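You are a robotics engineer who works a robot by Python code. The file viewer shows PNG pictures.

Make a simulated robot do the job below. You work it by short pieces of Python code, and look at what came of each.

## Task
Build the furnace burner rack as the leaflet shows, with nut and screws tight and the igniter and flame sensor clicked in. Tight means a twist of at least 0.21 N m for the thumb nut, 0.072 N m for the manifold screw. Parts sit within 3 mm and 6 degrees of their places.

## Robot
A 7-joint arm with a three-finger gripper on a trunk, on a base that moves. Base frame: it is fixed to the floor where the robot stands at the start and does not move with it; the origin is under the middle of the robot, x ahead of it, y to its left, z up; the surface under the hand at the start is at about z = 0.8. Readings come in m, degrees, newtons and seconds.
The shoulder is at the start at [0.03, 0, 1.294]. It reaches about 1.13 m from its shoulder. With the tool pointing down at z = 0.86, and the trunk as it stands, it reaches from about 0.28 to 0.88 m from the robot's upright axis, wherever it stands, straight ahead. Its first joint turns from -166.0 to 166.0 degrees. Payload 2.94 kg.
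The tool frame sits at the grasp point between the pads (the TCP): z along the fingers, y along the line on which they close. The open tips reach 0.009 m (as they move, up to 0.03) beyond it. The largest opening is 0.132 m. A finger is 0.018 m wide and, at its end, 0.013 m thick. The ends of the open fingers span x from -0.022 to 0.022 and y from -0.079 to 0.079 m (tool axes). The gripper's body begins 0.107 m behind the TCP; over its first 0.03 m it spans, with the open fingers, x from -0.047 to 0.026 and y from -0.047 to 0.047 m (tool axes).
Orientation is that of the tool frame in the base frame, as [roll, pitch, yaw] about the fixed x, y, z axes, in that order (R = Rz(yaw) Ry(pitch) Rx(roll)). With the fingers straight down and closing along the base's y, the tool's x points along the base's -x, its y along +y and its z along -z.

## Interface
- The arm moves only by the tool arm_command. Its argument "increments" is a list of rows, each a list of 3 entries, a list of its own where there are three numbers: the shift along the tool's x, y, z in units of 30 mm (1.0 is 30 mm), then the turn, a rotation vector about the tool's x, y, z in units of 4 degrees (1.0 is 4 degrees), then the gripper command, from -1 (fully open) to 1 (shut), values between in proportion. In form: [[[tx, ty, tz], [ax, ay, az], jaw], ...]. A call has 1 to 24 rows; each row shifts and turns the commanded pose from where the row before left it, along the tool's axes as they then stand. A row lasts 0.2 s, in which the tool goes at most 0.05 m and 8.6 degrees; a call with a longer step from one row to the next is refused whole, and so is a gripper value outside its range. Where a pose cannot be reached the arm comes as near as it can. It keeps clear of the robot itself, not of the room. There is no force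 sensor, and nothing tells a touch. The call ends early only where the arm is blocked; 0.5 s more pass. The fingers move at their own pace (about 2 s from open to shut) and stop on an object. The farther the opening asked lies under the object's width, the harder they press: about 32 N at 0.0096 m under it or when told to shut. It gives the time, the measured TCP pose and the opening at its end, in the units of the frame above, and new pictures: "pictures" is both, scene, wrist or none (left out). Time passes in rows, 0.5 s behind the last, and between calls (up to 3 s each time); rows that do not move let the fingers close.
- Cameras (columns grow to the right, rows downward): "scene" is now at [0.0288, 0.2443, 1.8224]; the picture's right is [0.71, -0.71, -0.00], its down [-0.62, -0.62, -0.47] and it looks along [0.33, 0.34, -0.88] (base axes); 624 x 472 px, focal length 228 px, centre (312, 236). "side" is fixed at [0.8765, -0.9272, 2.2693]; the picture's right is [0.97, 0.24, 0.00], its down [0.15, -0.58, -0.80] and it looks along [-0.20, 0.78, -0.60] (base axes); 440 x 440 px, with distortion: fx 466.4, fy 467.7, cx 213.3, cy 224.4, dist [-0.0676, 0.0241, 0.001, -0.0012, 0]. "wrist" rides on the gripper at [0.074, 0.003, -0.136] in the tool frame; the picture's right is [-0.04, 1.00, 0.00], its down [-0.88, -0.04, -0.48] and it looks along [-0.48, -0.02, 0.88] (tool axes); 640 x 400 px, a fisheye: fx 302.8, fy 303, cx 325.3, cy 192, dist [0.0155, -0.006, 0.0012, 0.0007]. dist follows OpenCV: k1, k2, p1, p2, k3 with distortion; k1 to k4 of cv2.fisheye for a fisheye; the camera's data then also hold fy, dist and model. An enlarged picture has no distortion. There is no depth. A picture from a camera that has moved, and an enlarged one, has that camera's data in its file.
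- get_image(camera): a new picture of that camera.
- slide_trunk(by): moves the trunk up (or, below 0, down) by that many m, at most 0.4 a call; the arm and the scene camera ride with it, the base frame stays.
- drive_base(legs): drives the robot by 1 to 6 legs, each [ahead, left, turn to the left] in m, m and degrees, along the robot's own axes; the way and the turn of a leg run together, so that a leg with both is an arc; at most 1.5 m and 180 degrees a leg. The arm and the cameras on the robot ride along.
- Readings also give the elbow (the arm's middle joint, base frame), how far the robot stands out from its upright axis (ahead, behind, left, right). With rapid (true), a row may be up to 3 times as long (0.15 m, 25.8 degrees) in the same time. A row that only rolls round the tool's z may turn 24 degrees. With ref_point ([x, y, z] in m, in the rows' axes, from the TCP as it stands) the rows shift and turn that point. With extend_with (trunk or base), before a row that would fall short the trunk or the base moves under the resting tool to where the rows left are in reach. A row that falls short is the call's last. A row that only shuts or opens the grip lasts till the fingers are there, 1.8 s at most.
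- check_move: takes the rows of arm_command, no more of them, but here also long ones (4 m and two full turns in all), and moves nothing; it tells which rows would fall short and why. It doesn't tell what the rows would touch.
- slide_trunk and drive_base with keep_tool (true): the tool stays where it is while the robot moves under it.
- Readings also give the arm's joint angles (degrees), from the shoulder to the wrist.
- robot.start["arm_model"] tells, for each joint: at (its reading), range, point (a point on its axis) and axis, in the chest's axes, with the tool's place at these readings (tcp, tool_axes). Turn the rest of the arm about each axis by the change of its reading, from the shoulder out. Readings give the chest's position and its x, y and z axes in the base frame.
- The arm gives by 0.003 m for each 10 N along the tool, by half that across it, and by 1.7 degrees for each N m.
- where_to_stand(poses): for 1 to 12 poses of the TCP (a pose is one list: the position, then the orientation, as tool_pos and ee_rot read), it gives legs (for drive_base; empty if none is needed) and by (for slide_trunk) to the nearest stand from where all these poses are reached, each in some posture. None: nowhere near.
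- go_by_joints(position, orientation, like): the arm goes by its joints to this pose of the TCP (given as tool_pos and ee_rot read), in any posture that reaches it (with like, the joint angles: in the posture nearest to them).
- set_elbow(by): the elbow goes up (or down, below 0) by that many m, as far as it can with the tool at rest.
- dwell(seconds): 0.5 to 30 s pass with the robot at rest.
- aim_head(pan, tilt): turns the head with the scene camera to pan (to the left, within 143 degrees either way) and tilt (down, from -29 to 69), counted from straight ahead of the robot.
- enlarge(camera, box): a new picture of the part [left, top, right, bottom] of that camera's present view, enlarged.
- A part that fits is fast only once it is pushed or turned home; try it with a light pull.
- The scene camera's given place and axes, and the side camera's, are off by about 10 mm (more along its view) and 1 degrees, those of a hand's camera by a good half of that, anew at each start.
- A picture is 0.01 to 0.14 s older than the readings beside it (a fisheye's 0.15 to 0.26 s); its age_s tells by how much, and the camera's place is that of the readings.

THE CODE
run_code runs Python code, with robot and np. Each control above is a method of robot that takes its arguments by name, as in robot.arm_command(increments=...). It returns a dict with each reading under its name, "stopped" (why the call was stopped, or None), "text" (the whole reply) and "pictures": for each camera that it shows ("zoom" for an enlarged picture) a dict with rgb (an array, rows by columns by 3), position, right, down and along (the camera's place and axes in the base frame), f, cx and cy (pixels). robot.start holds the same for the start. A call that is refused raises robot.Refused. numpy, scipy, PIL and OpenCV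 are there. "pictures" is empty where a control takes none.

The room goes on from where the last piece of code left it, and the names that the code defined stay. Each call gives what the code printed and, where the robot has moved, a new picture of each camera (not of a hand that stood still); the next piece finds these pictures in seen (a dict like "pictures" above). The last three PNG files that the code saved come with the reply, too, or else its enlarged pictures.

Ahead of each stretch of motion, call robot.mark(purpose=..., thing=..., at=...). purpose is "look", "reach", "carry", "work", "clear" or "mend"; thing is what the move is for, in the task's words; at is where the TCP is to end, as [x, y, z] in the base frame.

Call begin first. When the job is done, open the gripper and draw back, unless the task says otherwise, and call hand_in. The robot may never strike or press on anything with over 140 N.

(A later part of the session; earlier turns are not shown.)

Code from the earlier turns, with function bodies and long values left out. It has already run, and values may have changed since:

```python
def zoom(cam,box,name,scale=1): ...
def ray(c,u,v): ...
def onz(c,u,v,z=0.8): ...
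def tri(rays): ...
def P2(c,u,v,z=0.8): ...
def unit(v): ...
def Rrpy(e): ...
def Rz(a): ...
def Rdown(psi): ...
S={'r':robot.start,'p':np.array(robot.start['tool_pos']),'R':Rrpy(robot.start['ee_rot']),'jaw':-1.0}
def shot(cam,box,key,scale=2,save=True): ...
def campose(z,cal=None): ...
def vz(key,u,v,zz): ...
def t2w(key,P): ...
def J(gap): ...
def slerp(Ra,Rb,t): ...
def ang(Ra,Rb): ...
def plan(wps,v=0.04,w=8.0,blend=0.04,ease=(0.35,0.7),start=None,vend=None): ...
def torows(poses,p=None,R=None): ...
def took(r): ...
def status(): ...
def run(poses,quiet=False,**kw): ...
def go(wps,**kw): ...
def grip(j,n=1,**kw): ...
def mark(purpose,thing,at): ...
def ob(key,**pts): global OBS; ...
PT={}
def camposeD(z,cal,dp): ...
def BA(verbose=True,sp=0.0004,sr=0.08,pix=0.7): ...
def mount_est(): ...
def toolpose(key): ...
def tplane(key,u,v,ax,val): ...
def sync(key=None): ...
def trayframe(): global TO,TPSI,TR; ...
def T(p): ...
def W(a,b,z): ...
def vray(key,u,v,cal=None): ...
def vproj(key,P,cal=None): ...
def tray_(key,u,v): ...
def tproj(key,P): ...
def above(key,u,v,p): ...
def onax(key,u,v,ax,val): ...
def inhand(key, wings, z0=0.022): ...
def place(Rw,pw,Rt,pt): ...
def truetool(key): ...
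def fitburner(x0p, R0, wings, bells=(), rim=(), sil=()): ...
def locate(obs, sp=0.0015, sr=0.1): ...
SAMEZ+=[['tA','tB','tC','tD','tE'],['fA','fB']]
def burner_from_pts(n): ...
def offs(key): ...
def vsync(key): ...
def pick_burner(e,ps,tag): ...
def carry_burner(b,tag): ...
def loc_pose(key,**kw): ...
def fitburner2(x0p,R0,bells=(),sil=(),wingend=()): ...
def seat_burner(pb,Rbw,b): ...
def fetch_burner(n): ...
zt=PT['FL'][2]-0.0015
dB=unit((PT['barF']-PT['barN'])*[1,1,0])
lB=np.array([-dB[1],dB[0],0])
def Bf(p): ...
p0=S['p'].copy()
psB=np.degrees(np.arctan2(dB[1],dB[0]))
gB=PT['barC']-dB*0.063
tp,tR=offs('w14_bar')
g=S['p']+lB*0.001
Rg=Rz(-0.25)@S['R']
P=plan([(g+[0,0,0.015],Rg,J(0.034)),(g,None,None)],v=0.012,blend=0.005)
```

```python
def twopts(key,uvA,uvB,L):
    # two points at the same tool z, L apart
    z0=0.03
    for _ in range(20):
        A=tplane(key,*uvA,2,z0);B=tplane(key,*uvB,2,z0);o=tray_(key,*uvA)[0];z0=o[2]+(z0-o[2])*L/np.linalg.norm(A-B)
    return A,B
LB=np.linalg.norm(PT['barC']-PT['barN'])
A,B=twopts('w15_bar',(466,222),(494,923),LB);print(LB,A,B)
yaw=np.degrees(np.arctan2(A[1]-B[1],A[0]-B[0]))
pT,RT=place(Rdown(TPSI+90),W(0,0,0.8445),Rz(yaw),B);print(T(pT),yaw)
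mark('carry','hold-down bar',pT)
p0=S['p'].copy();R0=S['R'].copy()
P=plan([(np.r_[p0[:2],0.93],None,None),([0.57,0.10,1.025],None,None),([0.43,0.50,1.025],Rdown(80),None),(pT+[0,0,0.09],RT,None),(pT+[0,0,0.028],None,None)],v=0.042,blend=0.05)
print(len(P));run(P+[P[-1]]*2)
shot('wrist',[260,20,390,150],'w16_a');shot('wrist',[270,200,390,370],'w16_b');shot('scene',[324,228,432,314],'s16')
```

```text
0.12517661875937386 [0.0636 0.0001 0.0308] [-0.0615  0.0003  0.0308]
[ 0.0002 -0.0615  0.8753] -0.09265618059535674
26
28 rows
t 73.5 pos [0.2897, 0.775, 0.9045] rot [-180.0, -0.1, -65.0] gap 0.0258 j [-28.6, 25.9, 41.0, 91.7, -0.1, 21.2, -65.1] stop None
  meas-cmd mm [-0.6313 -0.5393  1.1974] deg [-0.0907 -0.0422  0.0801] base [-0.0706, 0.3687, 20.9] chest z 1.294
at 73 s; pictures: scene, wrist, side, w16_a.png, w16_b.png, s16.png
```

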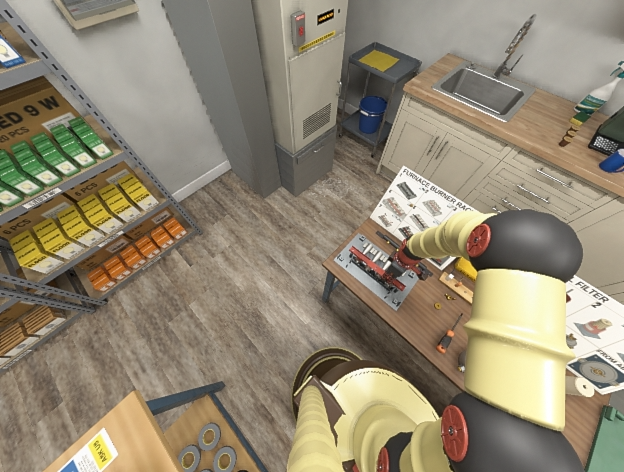

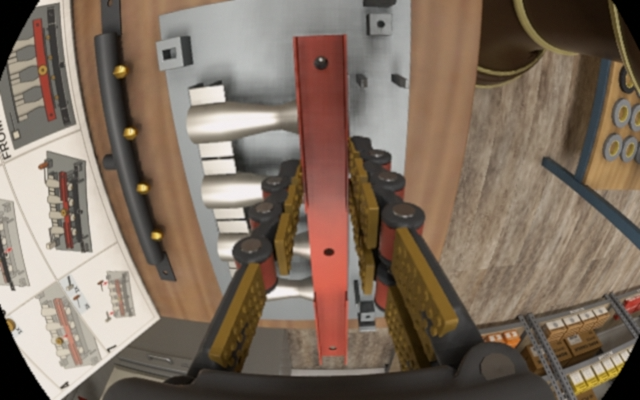

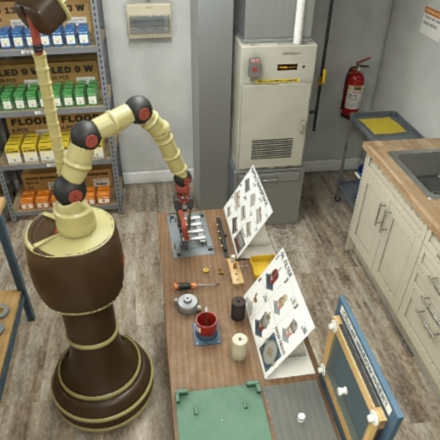

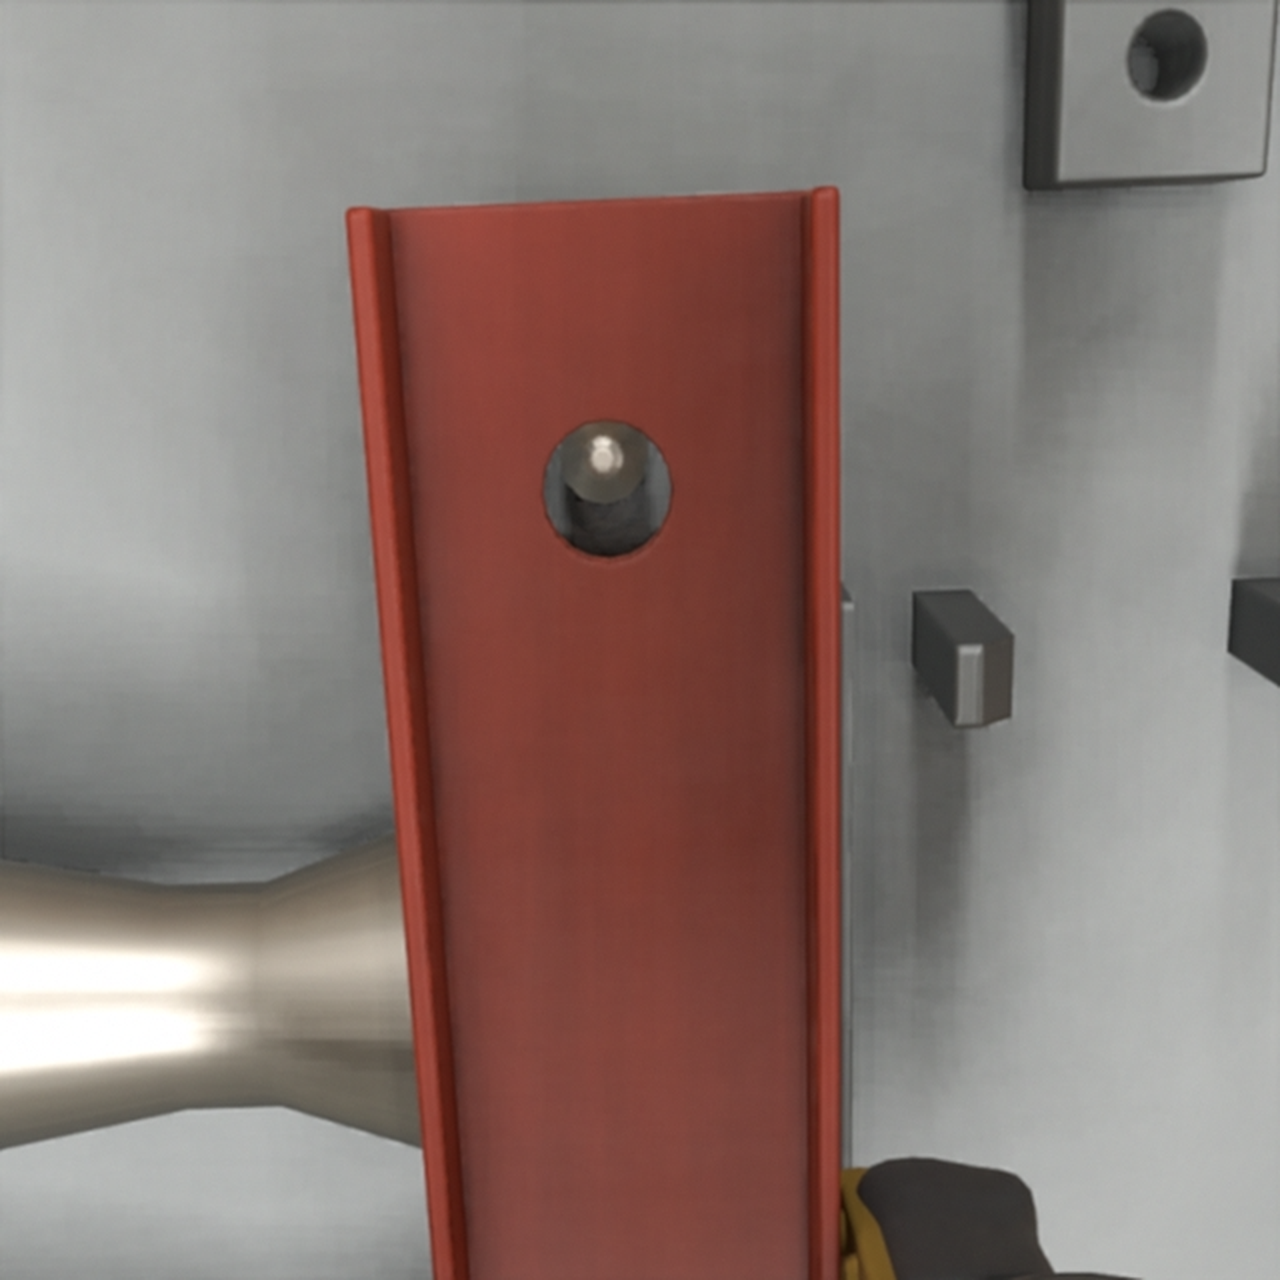

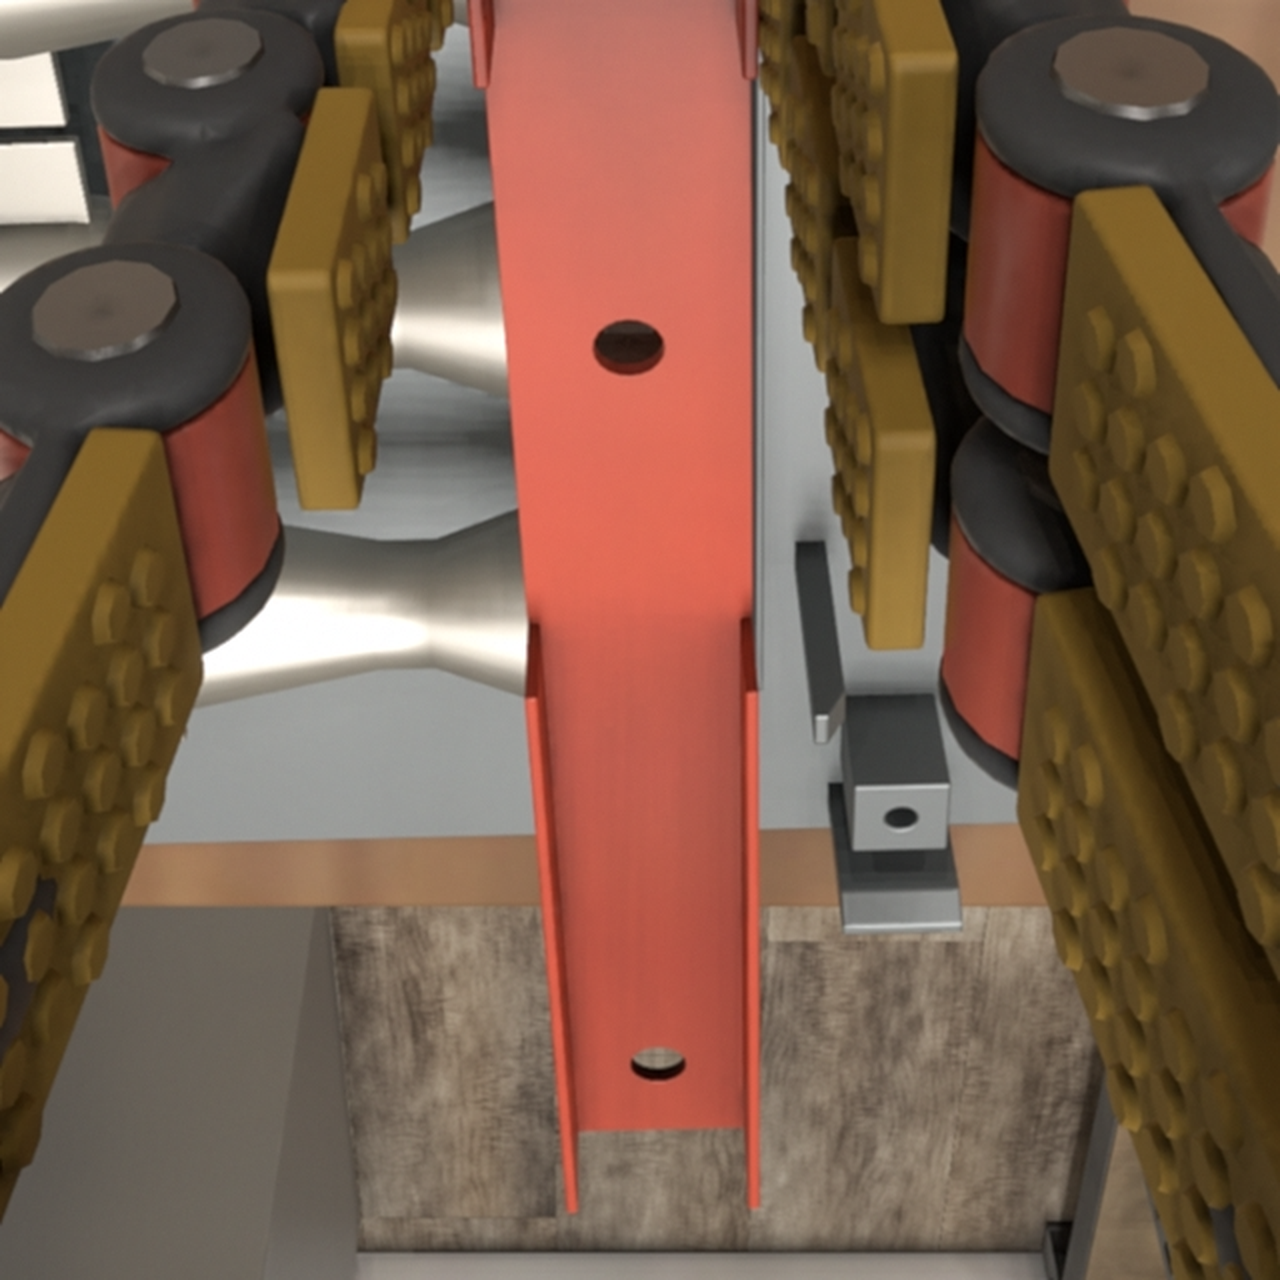

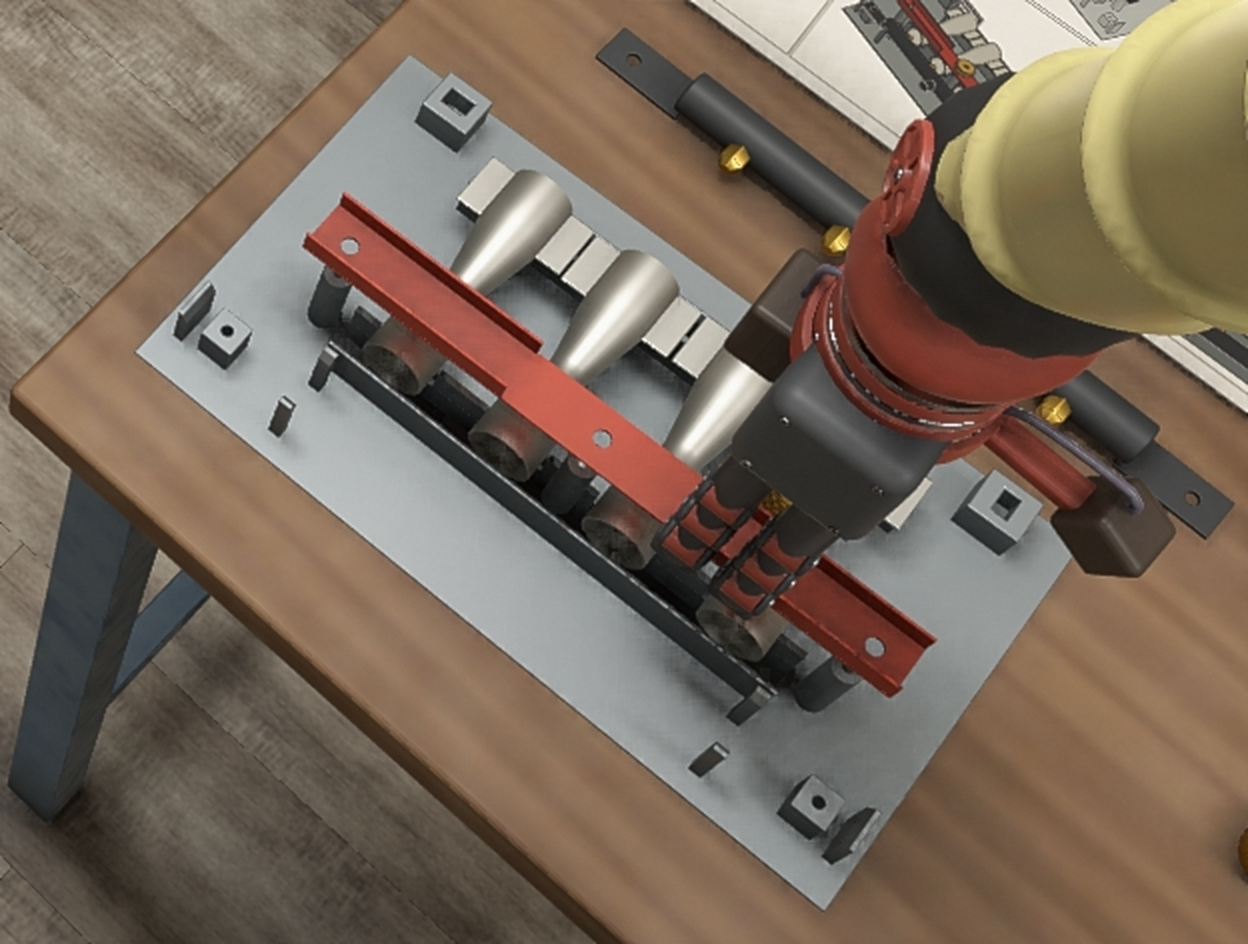

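```python
shot('wrist',[95,0,225,130],'w16_c')
ob('w16_a',pinR=(603,457),holeR=(1167,55));ob('w16_b',holeL=(901,817))
ob('s16',FL=(135,352),FR=(824,909),BL=(409,56),holeL=(227,331),holeR=(819,802),manL=(633,59),manR=(1193,498))
loc_pose('w16_a');loc_pose('s16');offs('w16_a')
for k,a_,b_ in [('w16_a',(608,489),(874,647)),('w16_b',(629,347),(603,438)),('w16_b',(658,1064),(350,246))]:
    p,e=tri([vray(k,*a_),vray('s16',*b_)]);print(T(p),e)
```

```text
locate [-0.533   1.5007 -1.2643] [-0.0293 -0.031  -0.0738] resid [ 0.2  0.3  0.  -0.2 -0.5 -0.2]
locate [ 0.1923 -0.0057 -0.3126] [ 0.0116  0.0081 -0.0121] resid [ 0.6  0.   0.3  0.4 -0.  -0.4  0.  -0.  -0.4 -0.1  0.   0.  -0.5 -0. ]
true-cmd [-0.7195  0.314  -0.6824] [-0.0466 -0.063   0.0266]
[-0.0006 -0.125   0.873 ] [0.00023904673333905317, 0.0002390467333391283]
[-0.0006 -0.0006  0.8732] [0.00013950102547353652, 0.000139501025473589]
[-0.0008  0.1247  0.8725] [9.066127250900529e-06, 9.06612725096495e-06]
at 73 s; pictures: w16_c.png
```

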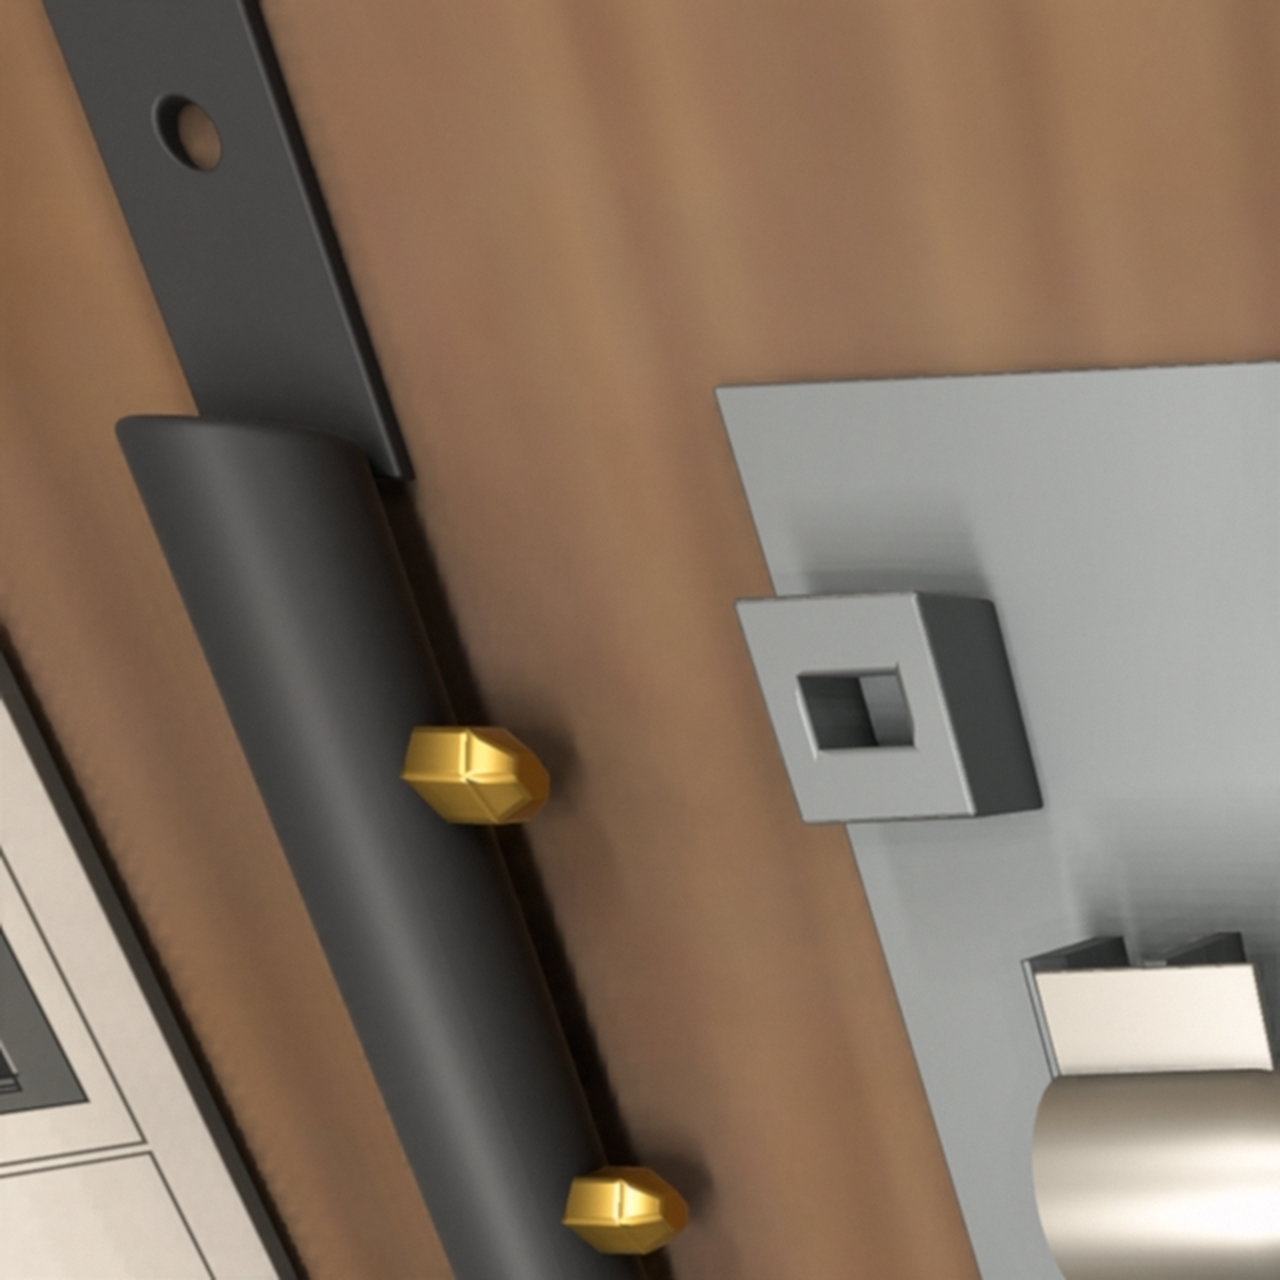

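```python
ob('w16_c',manR=(187,132),BR=(716,387),sockR1=(736,601),sockR2=(917,594),sockR3=(974,816),sockR4=(806,824),sockR=(856,711))
p1=S['p']+TR@np.array([0.0006,0.0002,0])-[0,0,0.029]
P=plan([(p1+[0,0,0.02],None,None),(p1,None,None)],v=0.006,blend=0.003)
run(P+[P[-1]]*2)
shot('wrist',[260,20,390,150],'w17_a',scale=1.5);shot('wrist',[270,200,390,370],'w17_b',scale=1.5);shot('scene',[335,235,415,300],'s17')
```

```text
9 rows
t 75.3 pos [0.2892, 0.775, 0.8766] rot [-180.0, 0.0, -64.9] gap 0.0258 j [-28.6, 29.2, 41.8, 89.5, 0.0, 19.3, -65.3] stop None
  meas-cmd mm [-1.5904 -0.9743  2.2974] deg [ 0.     -0.      0.1801] base [-0.0706, 0.3686, 20.9] chest z 1.294
at 75 s; pictures: scene, wrist, side, w17_a.png, w17_b.png, s17.png
```

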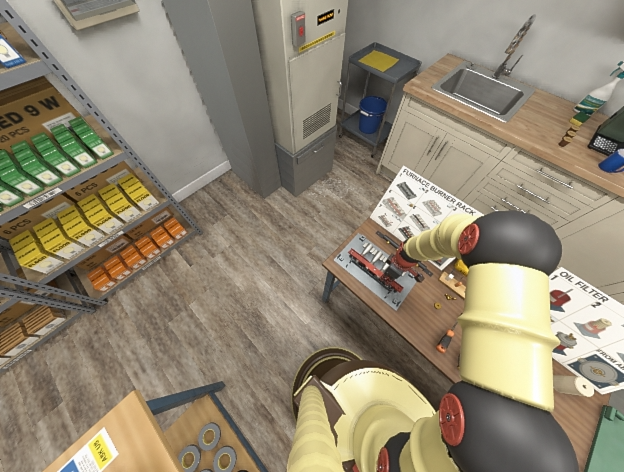

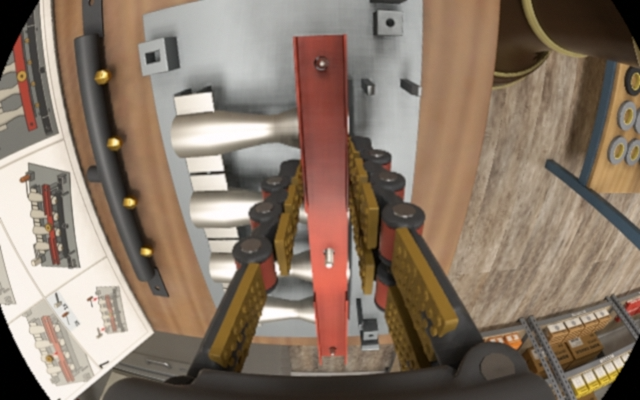

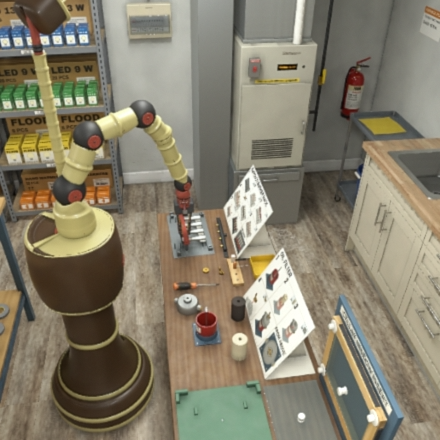

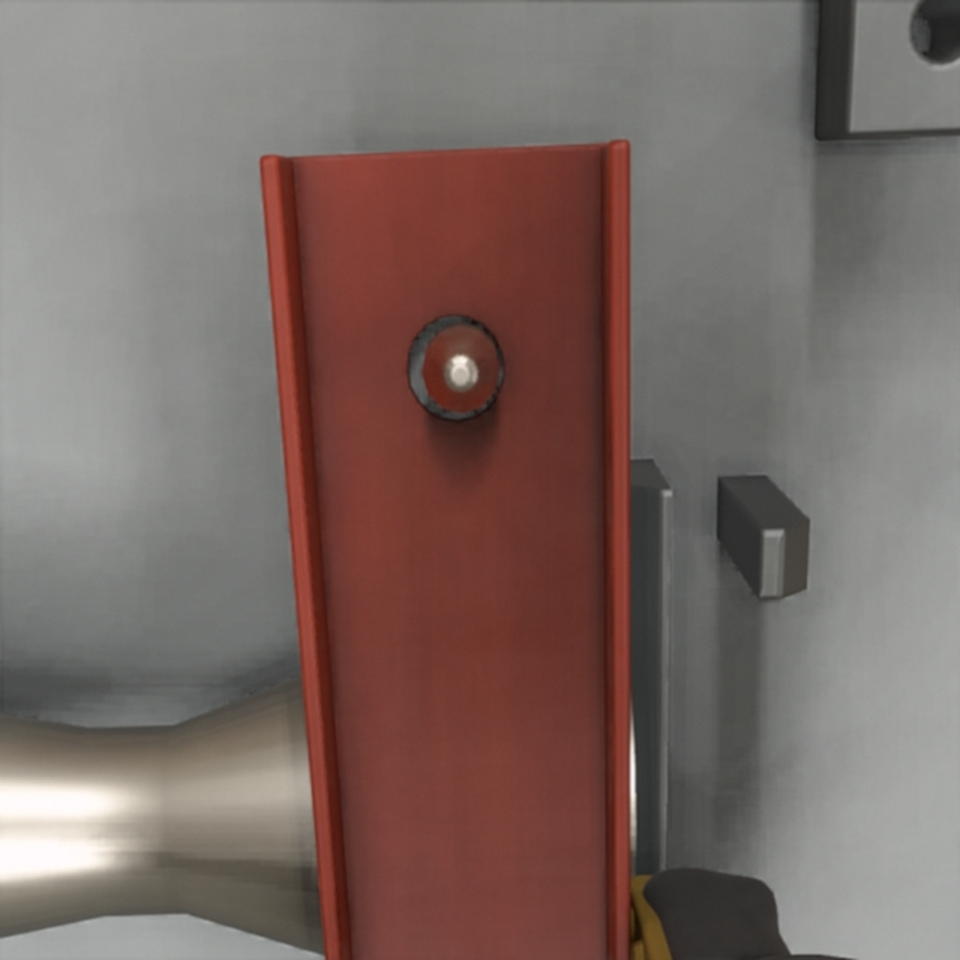

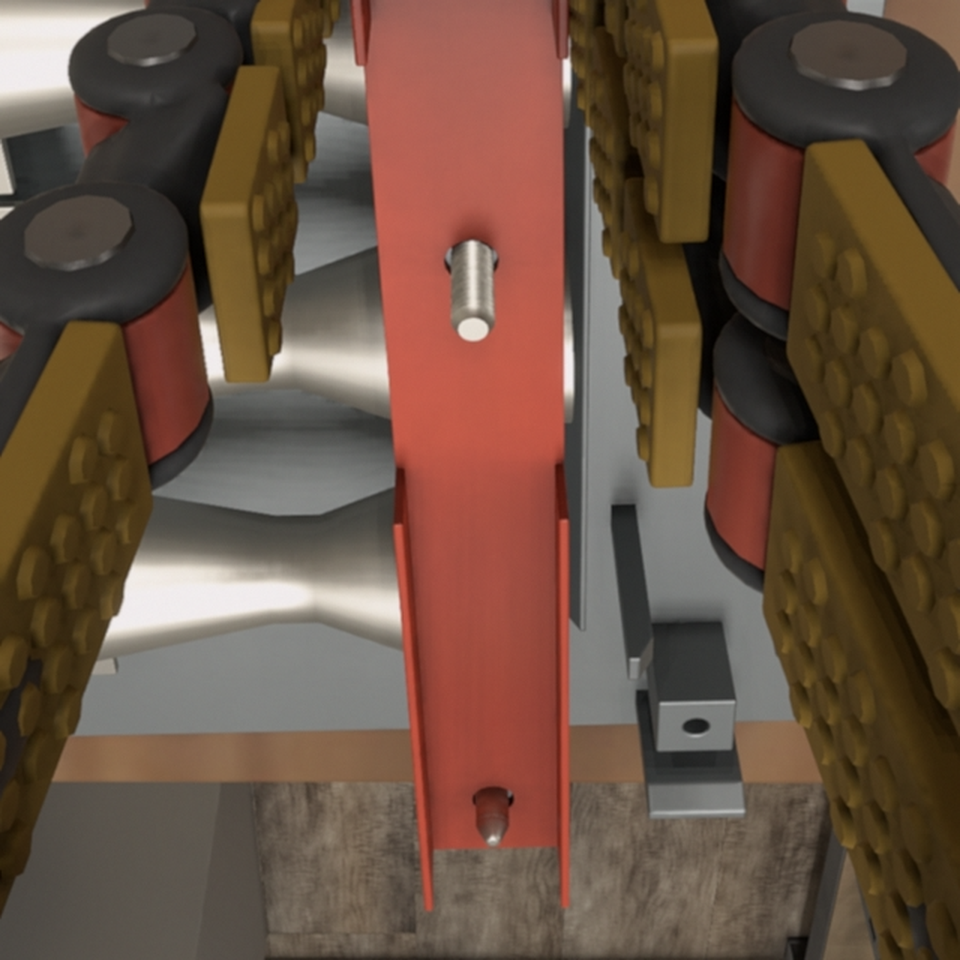

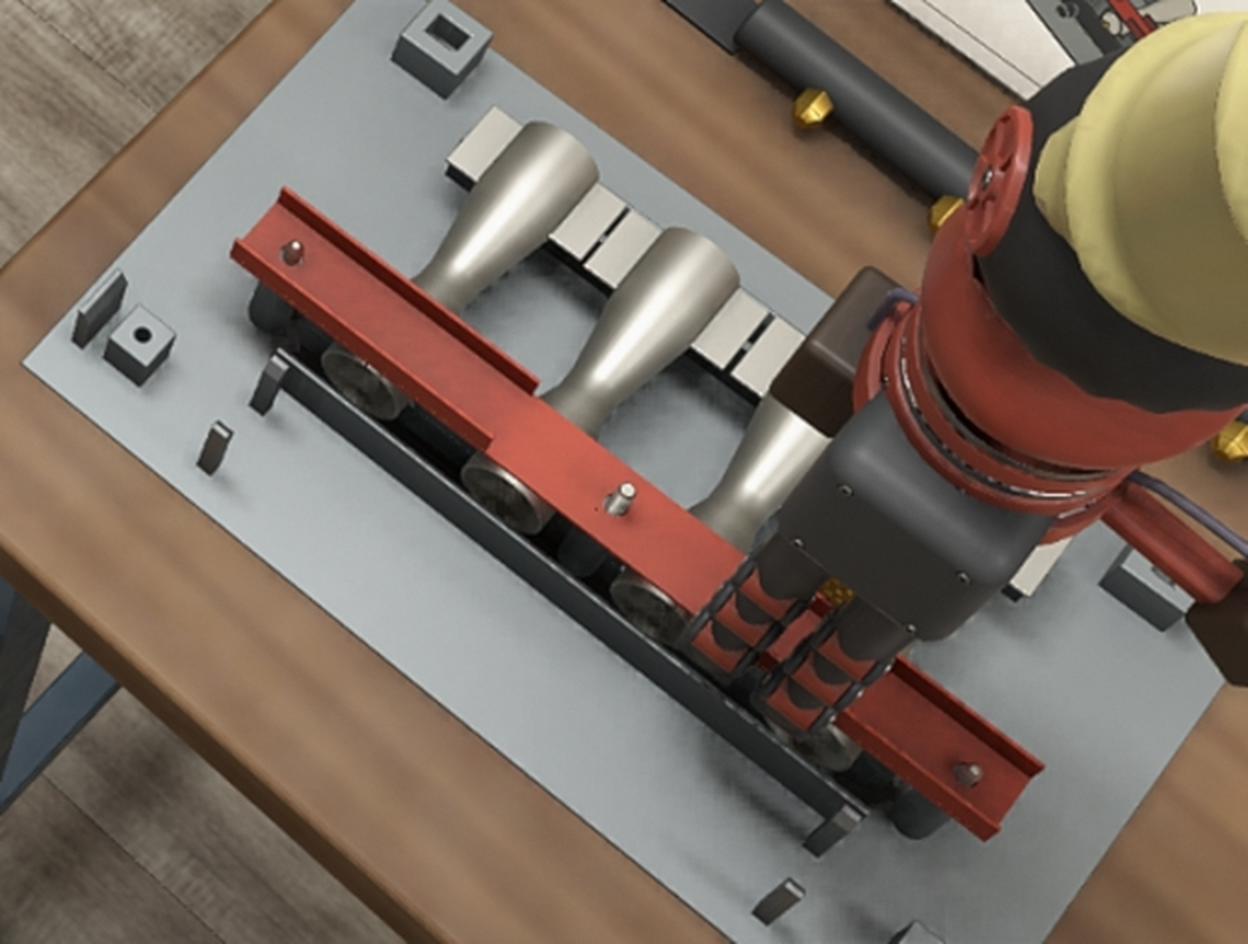

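```python
p0=S['p'].copy();mark('clear','hold-down bar',p0+[0,0,0.04])
run([(p0-[0,0,0.0005],S['R'],S['jaw']),(p0-[0,0,0.0005],S['R'],J(0.036))],quiet=True)
gN=np.r_[PT['nut'][:2],0.8285]
mark('reach','thumb nut',gN)
P=plan([(np.r_[p0[:2],0.925],None,None),(np.r_[gN[:2],0.91],Rdown(170),J(0.038)),(gN+[0,0,0.03],None,None)],v=0.035,blend=0.03)
run(P+[P[-1]]*2)
shot('wrist',[265,100,385,220],'w18_n',scale=1.5);shot('wrist',[60,120,260,340],'w18_l');shot('scene',[324,228,432,314],'s18')
```

```text
14 rows
t 79.3 pos [0.4479, 0.5913, 0.8597] rot [180.0, 0.2, -9.8] gap 0.0376 j [-1.8, 32.8, 41.3, 85.7, 0.5, 20.0, -147.7] stop None
  meas-cmd mm [-1.2993 -0.3772  1.2   ] deg [0.0344 0.197  0.2   ] base [-0.0706, 0.3686, 20.9] chest z 1.2931
at 79 s; pictures: scene, wrist, side, w18_n.png, w18_l.png, s18.png
```

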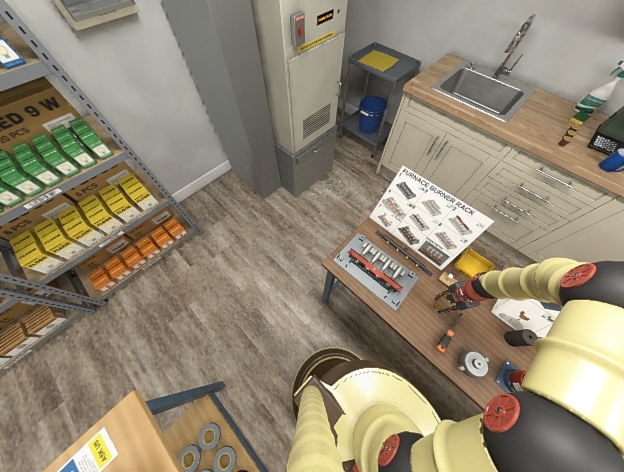

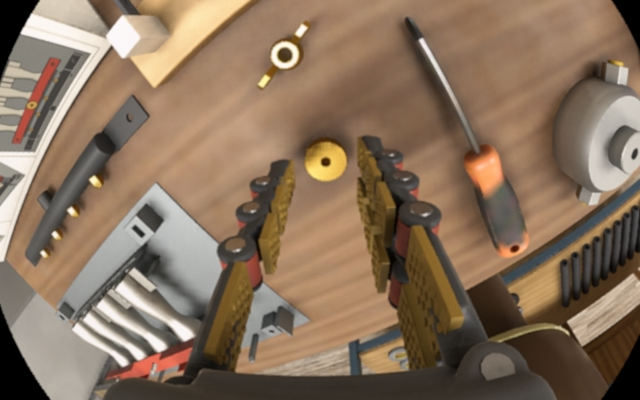

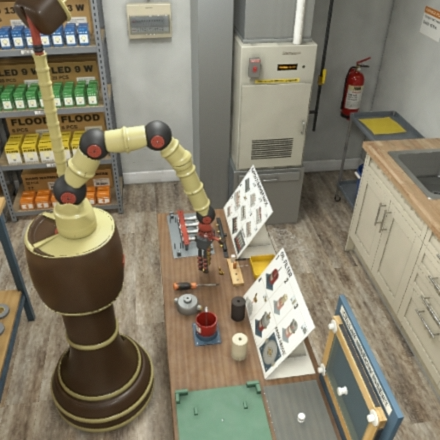

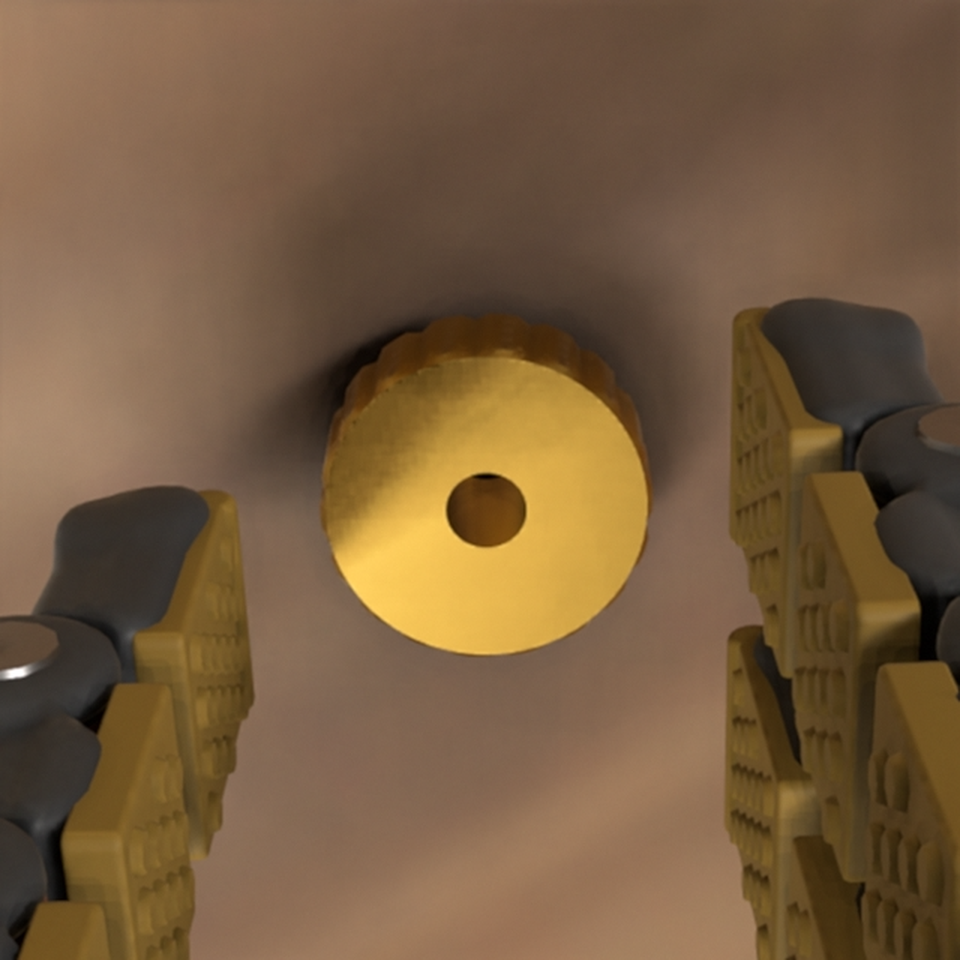

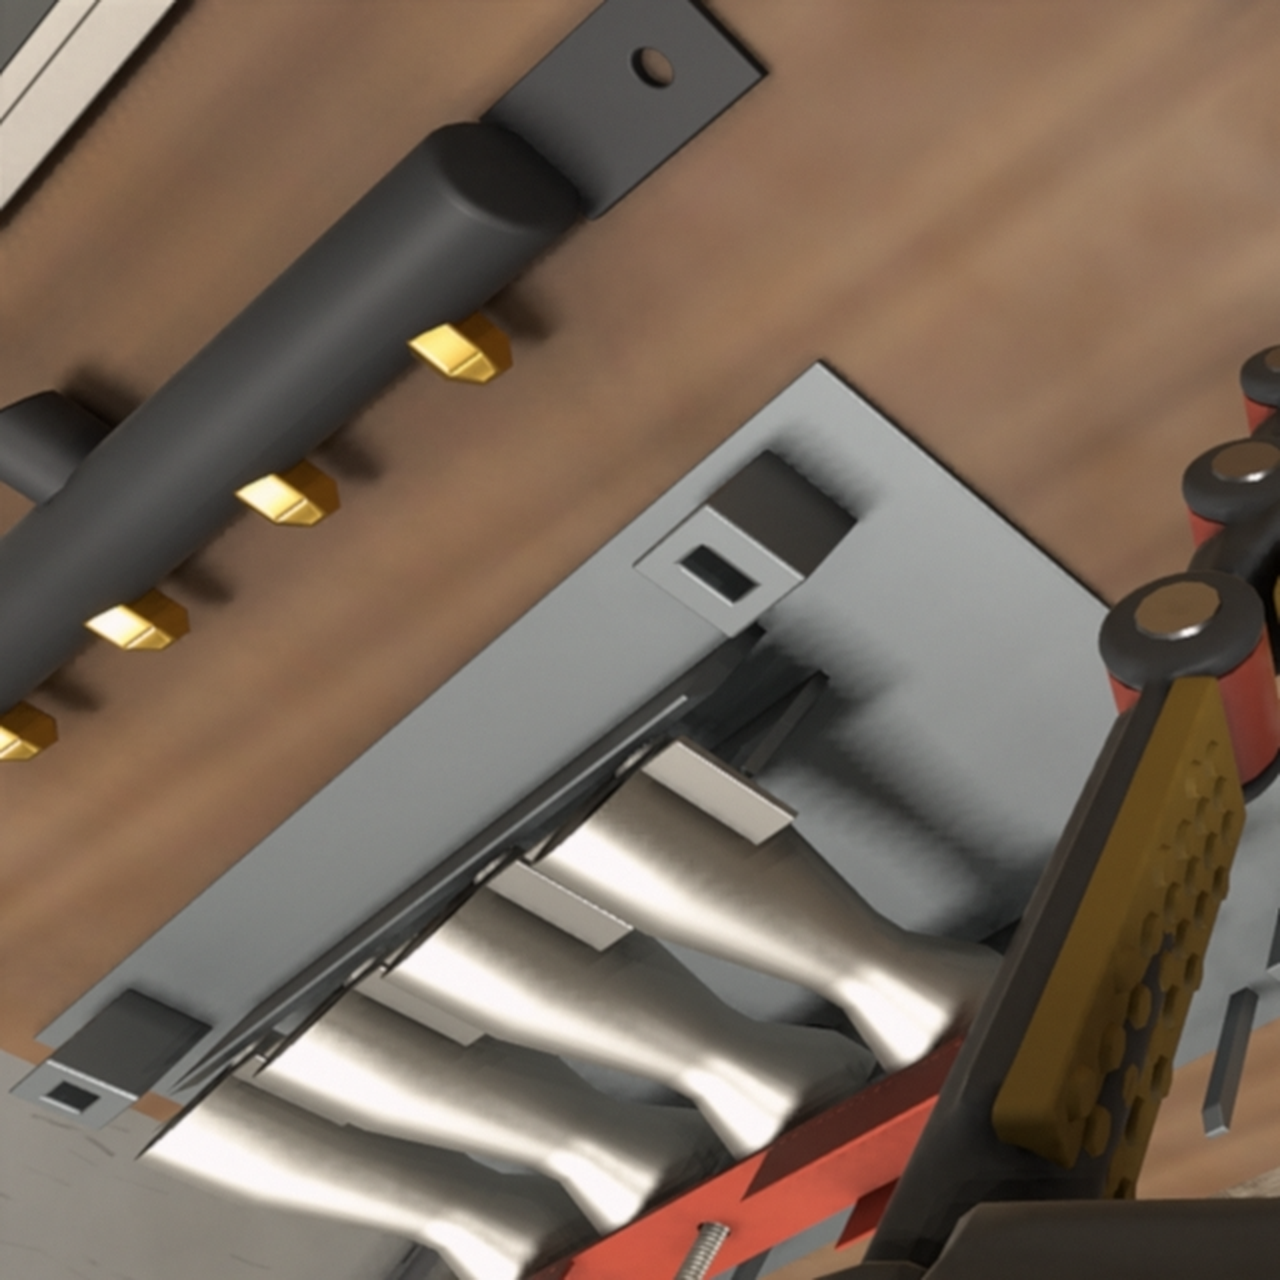

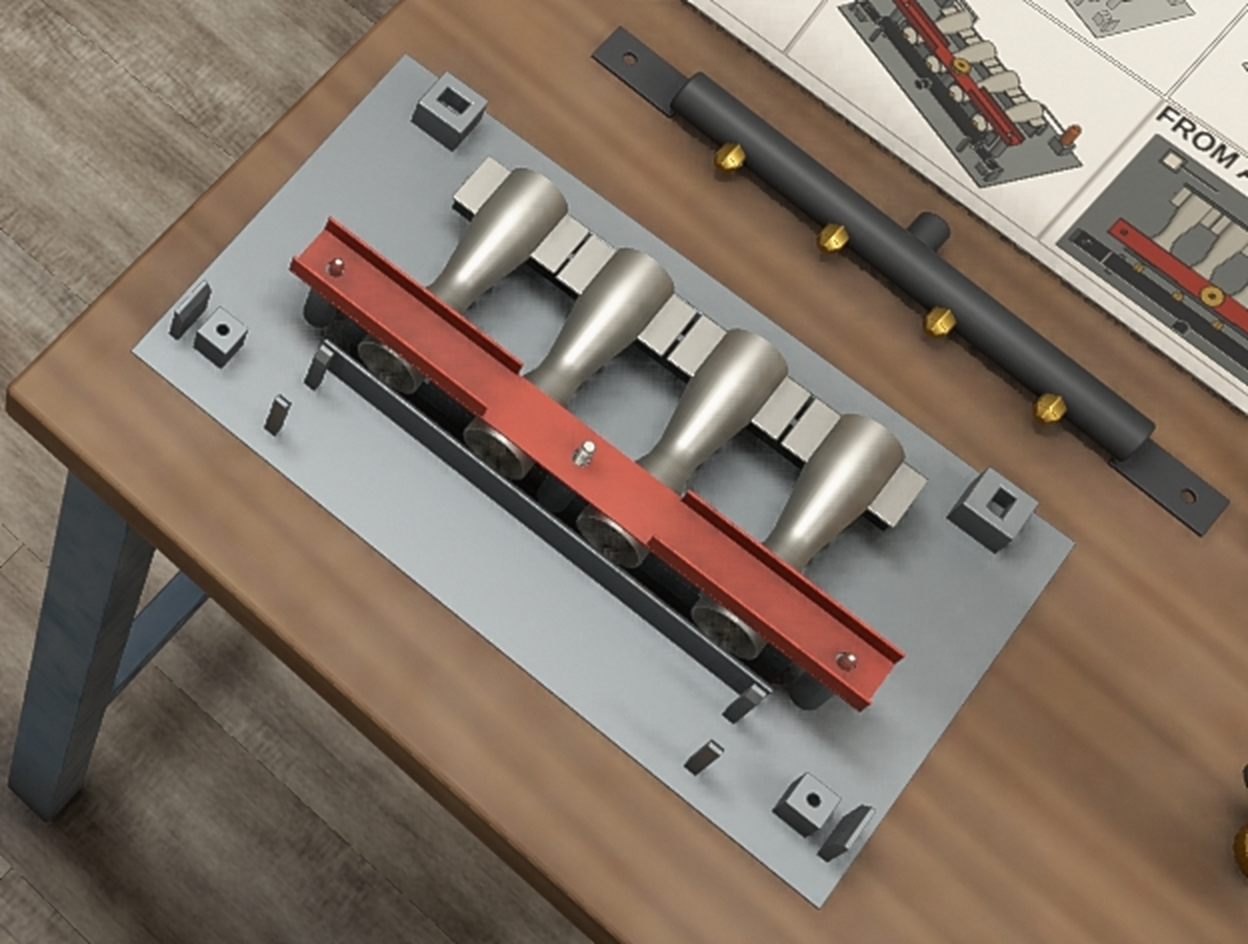

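```python
ob('w18_n',nut=(486,510))
ob('w18_l',manR=(653,66),BR=(819,362),sockR1=(708,505),sockR2=(804,578),sockR3=(731,637),sockR4=(635,566),sockR=(718,573),sockL=(71,1097),BL=(35,1039))
ob('s18',FL=(131,351),FR=(820,908),BR=(1075,544),BL=(405,55),holeL=(223,329),holeR=(813,800),stud=(588,446),manL=(629,58),manR=(1188,496),sockR=(1002,499))
SAMEZ+=[['sockR1','sockR2','sockR3','sockR4','sockR']]
shot('wrist',[395,5,555,265],'w18_sd');shot('wrist',[455,150,560,265],'w18_sd2');shot('wrist',[230,5,340,110],'w18_wing',save=False)
shot('wrist',[70,0,200,100],'w18_ign')
```

```text
at 79 s; pictures: w18_sd.png, w18_sd2.png, w18_ign.png
```

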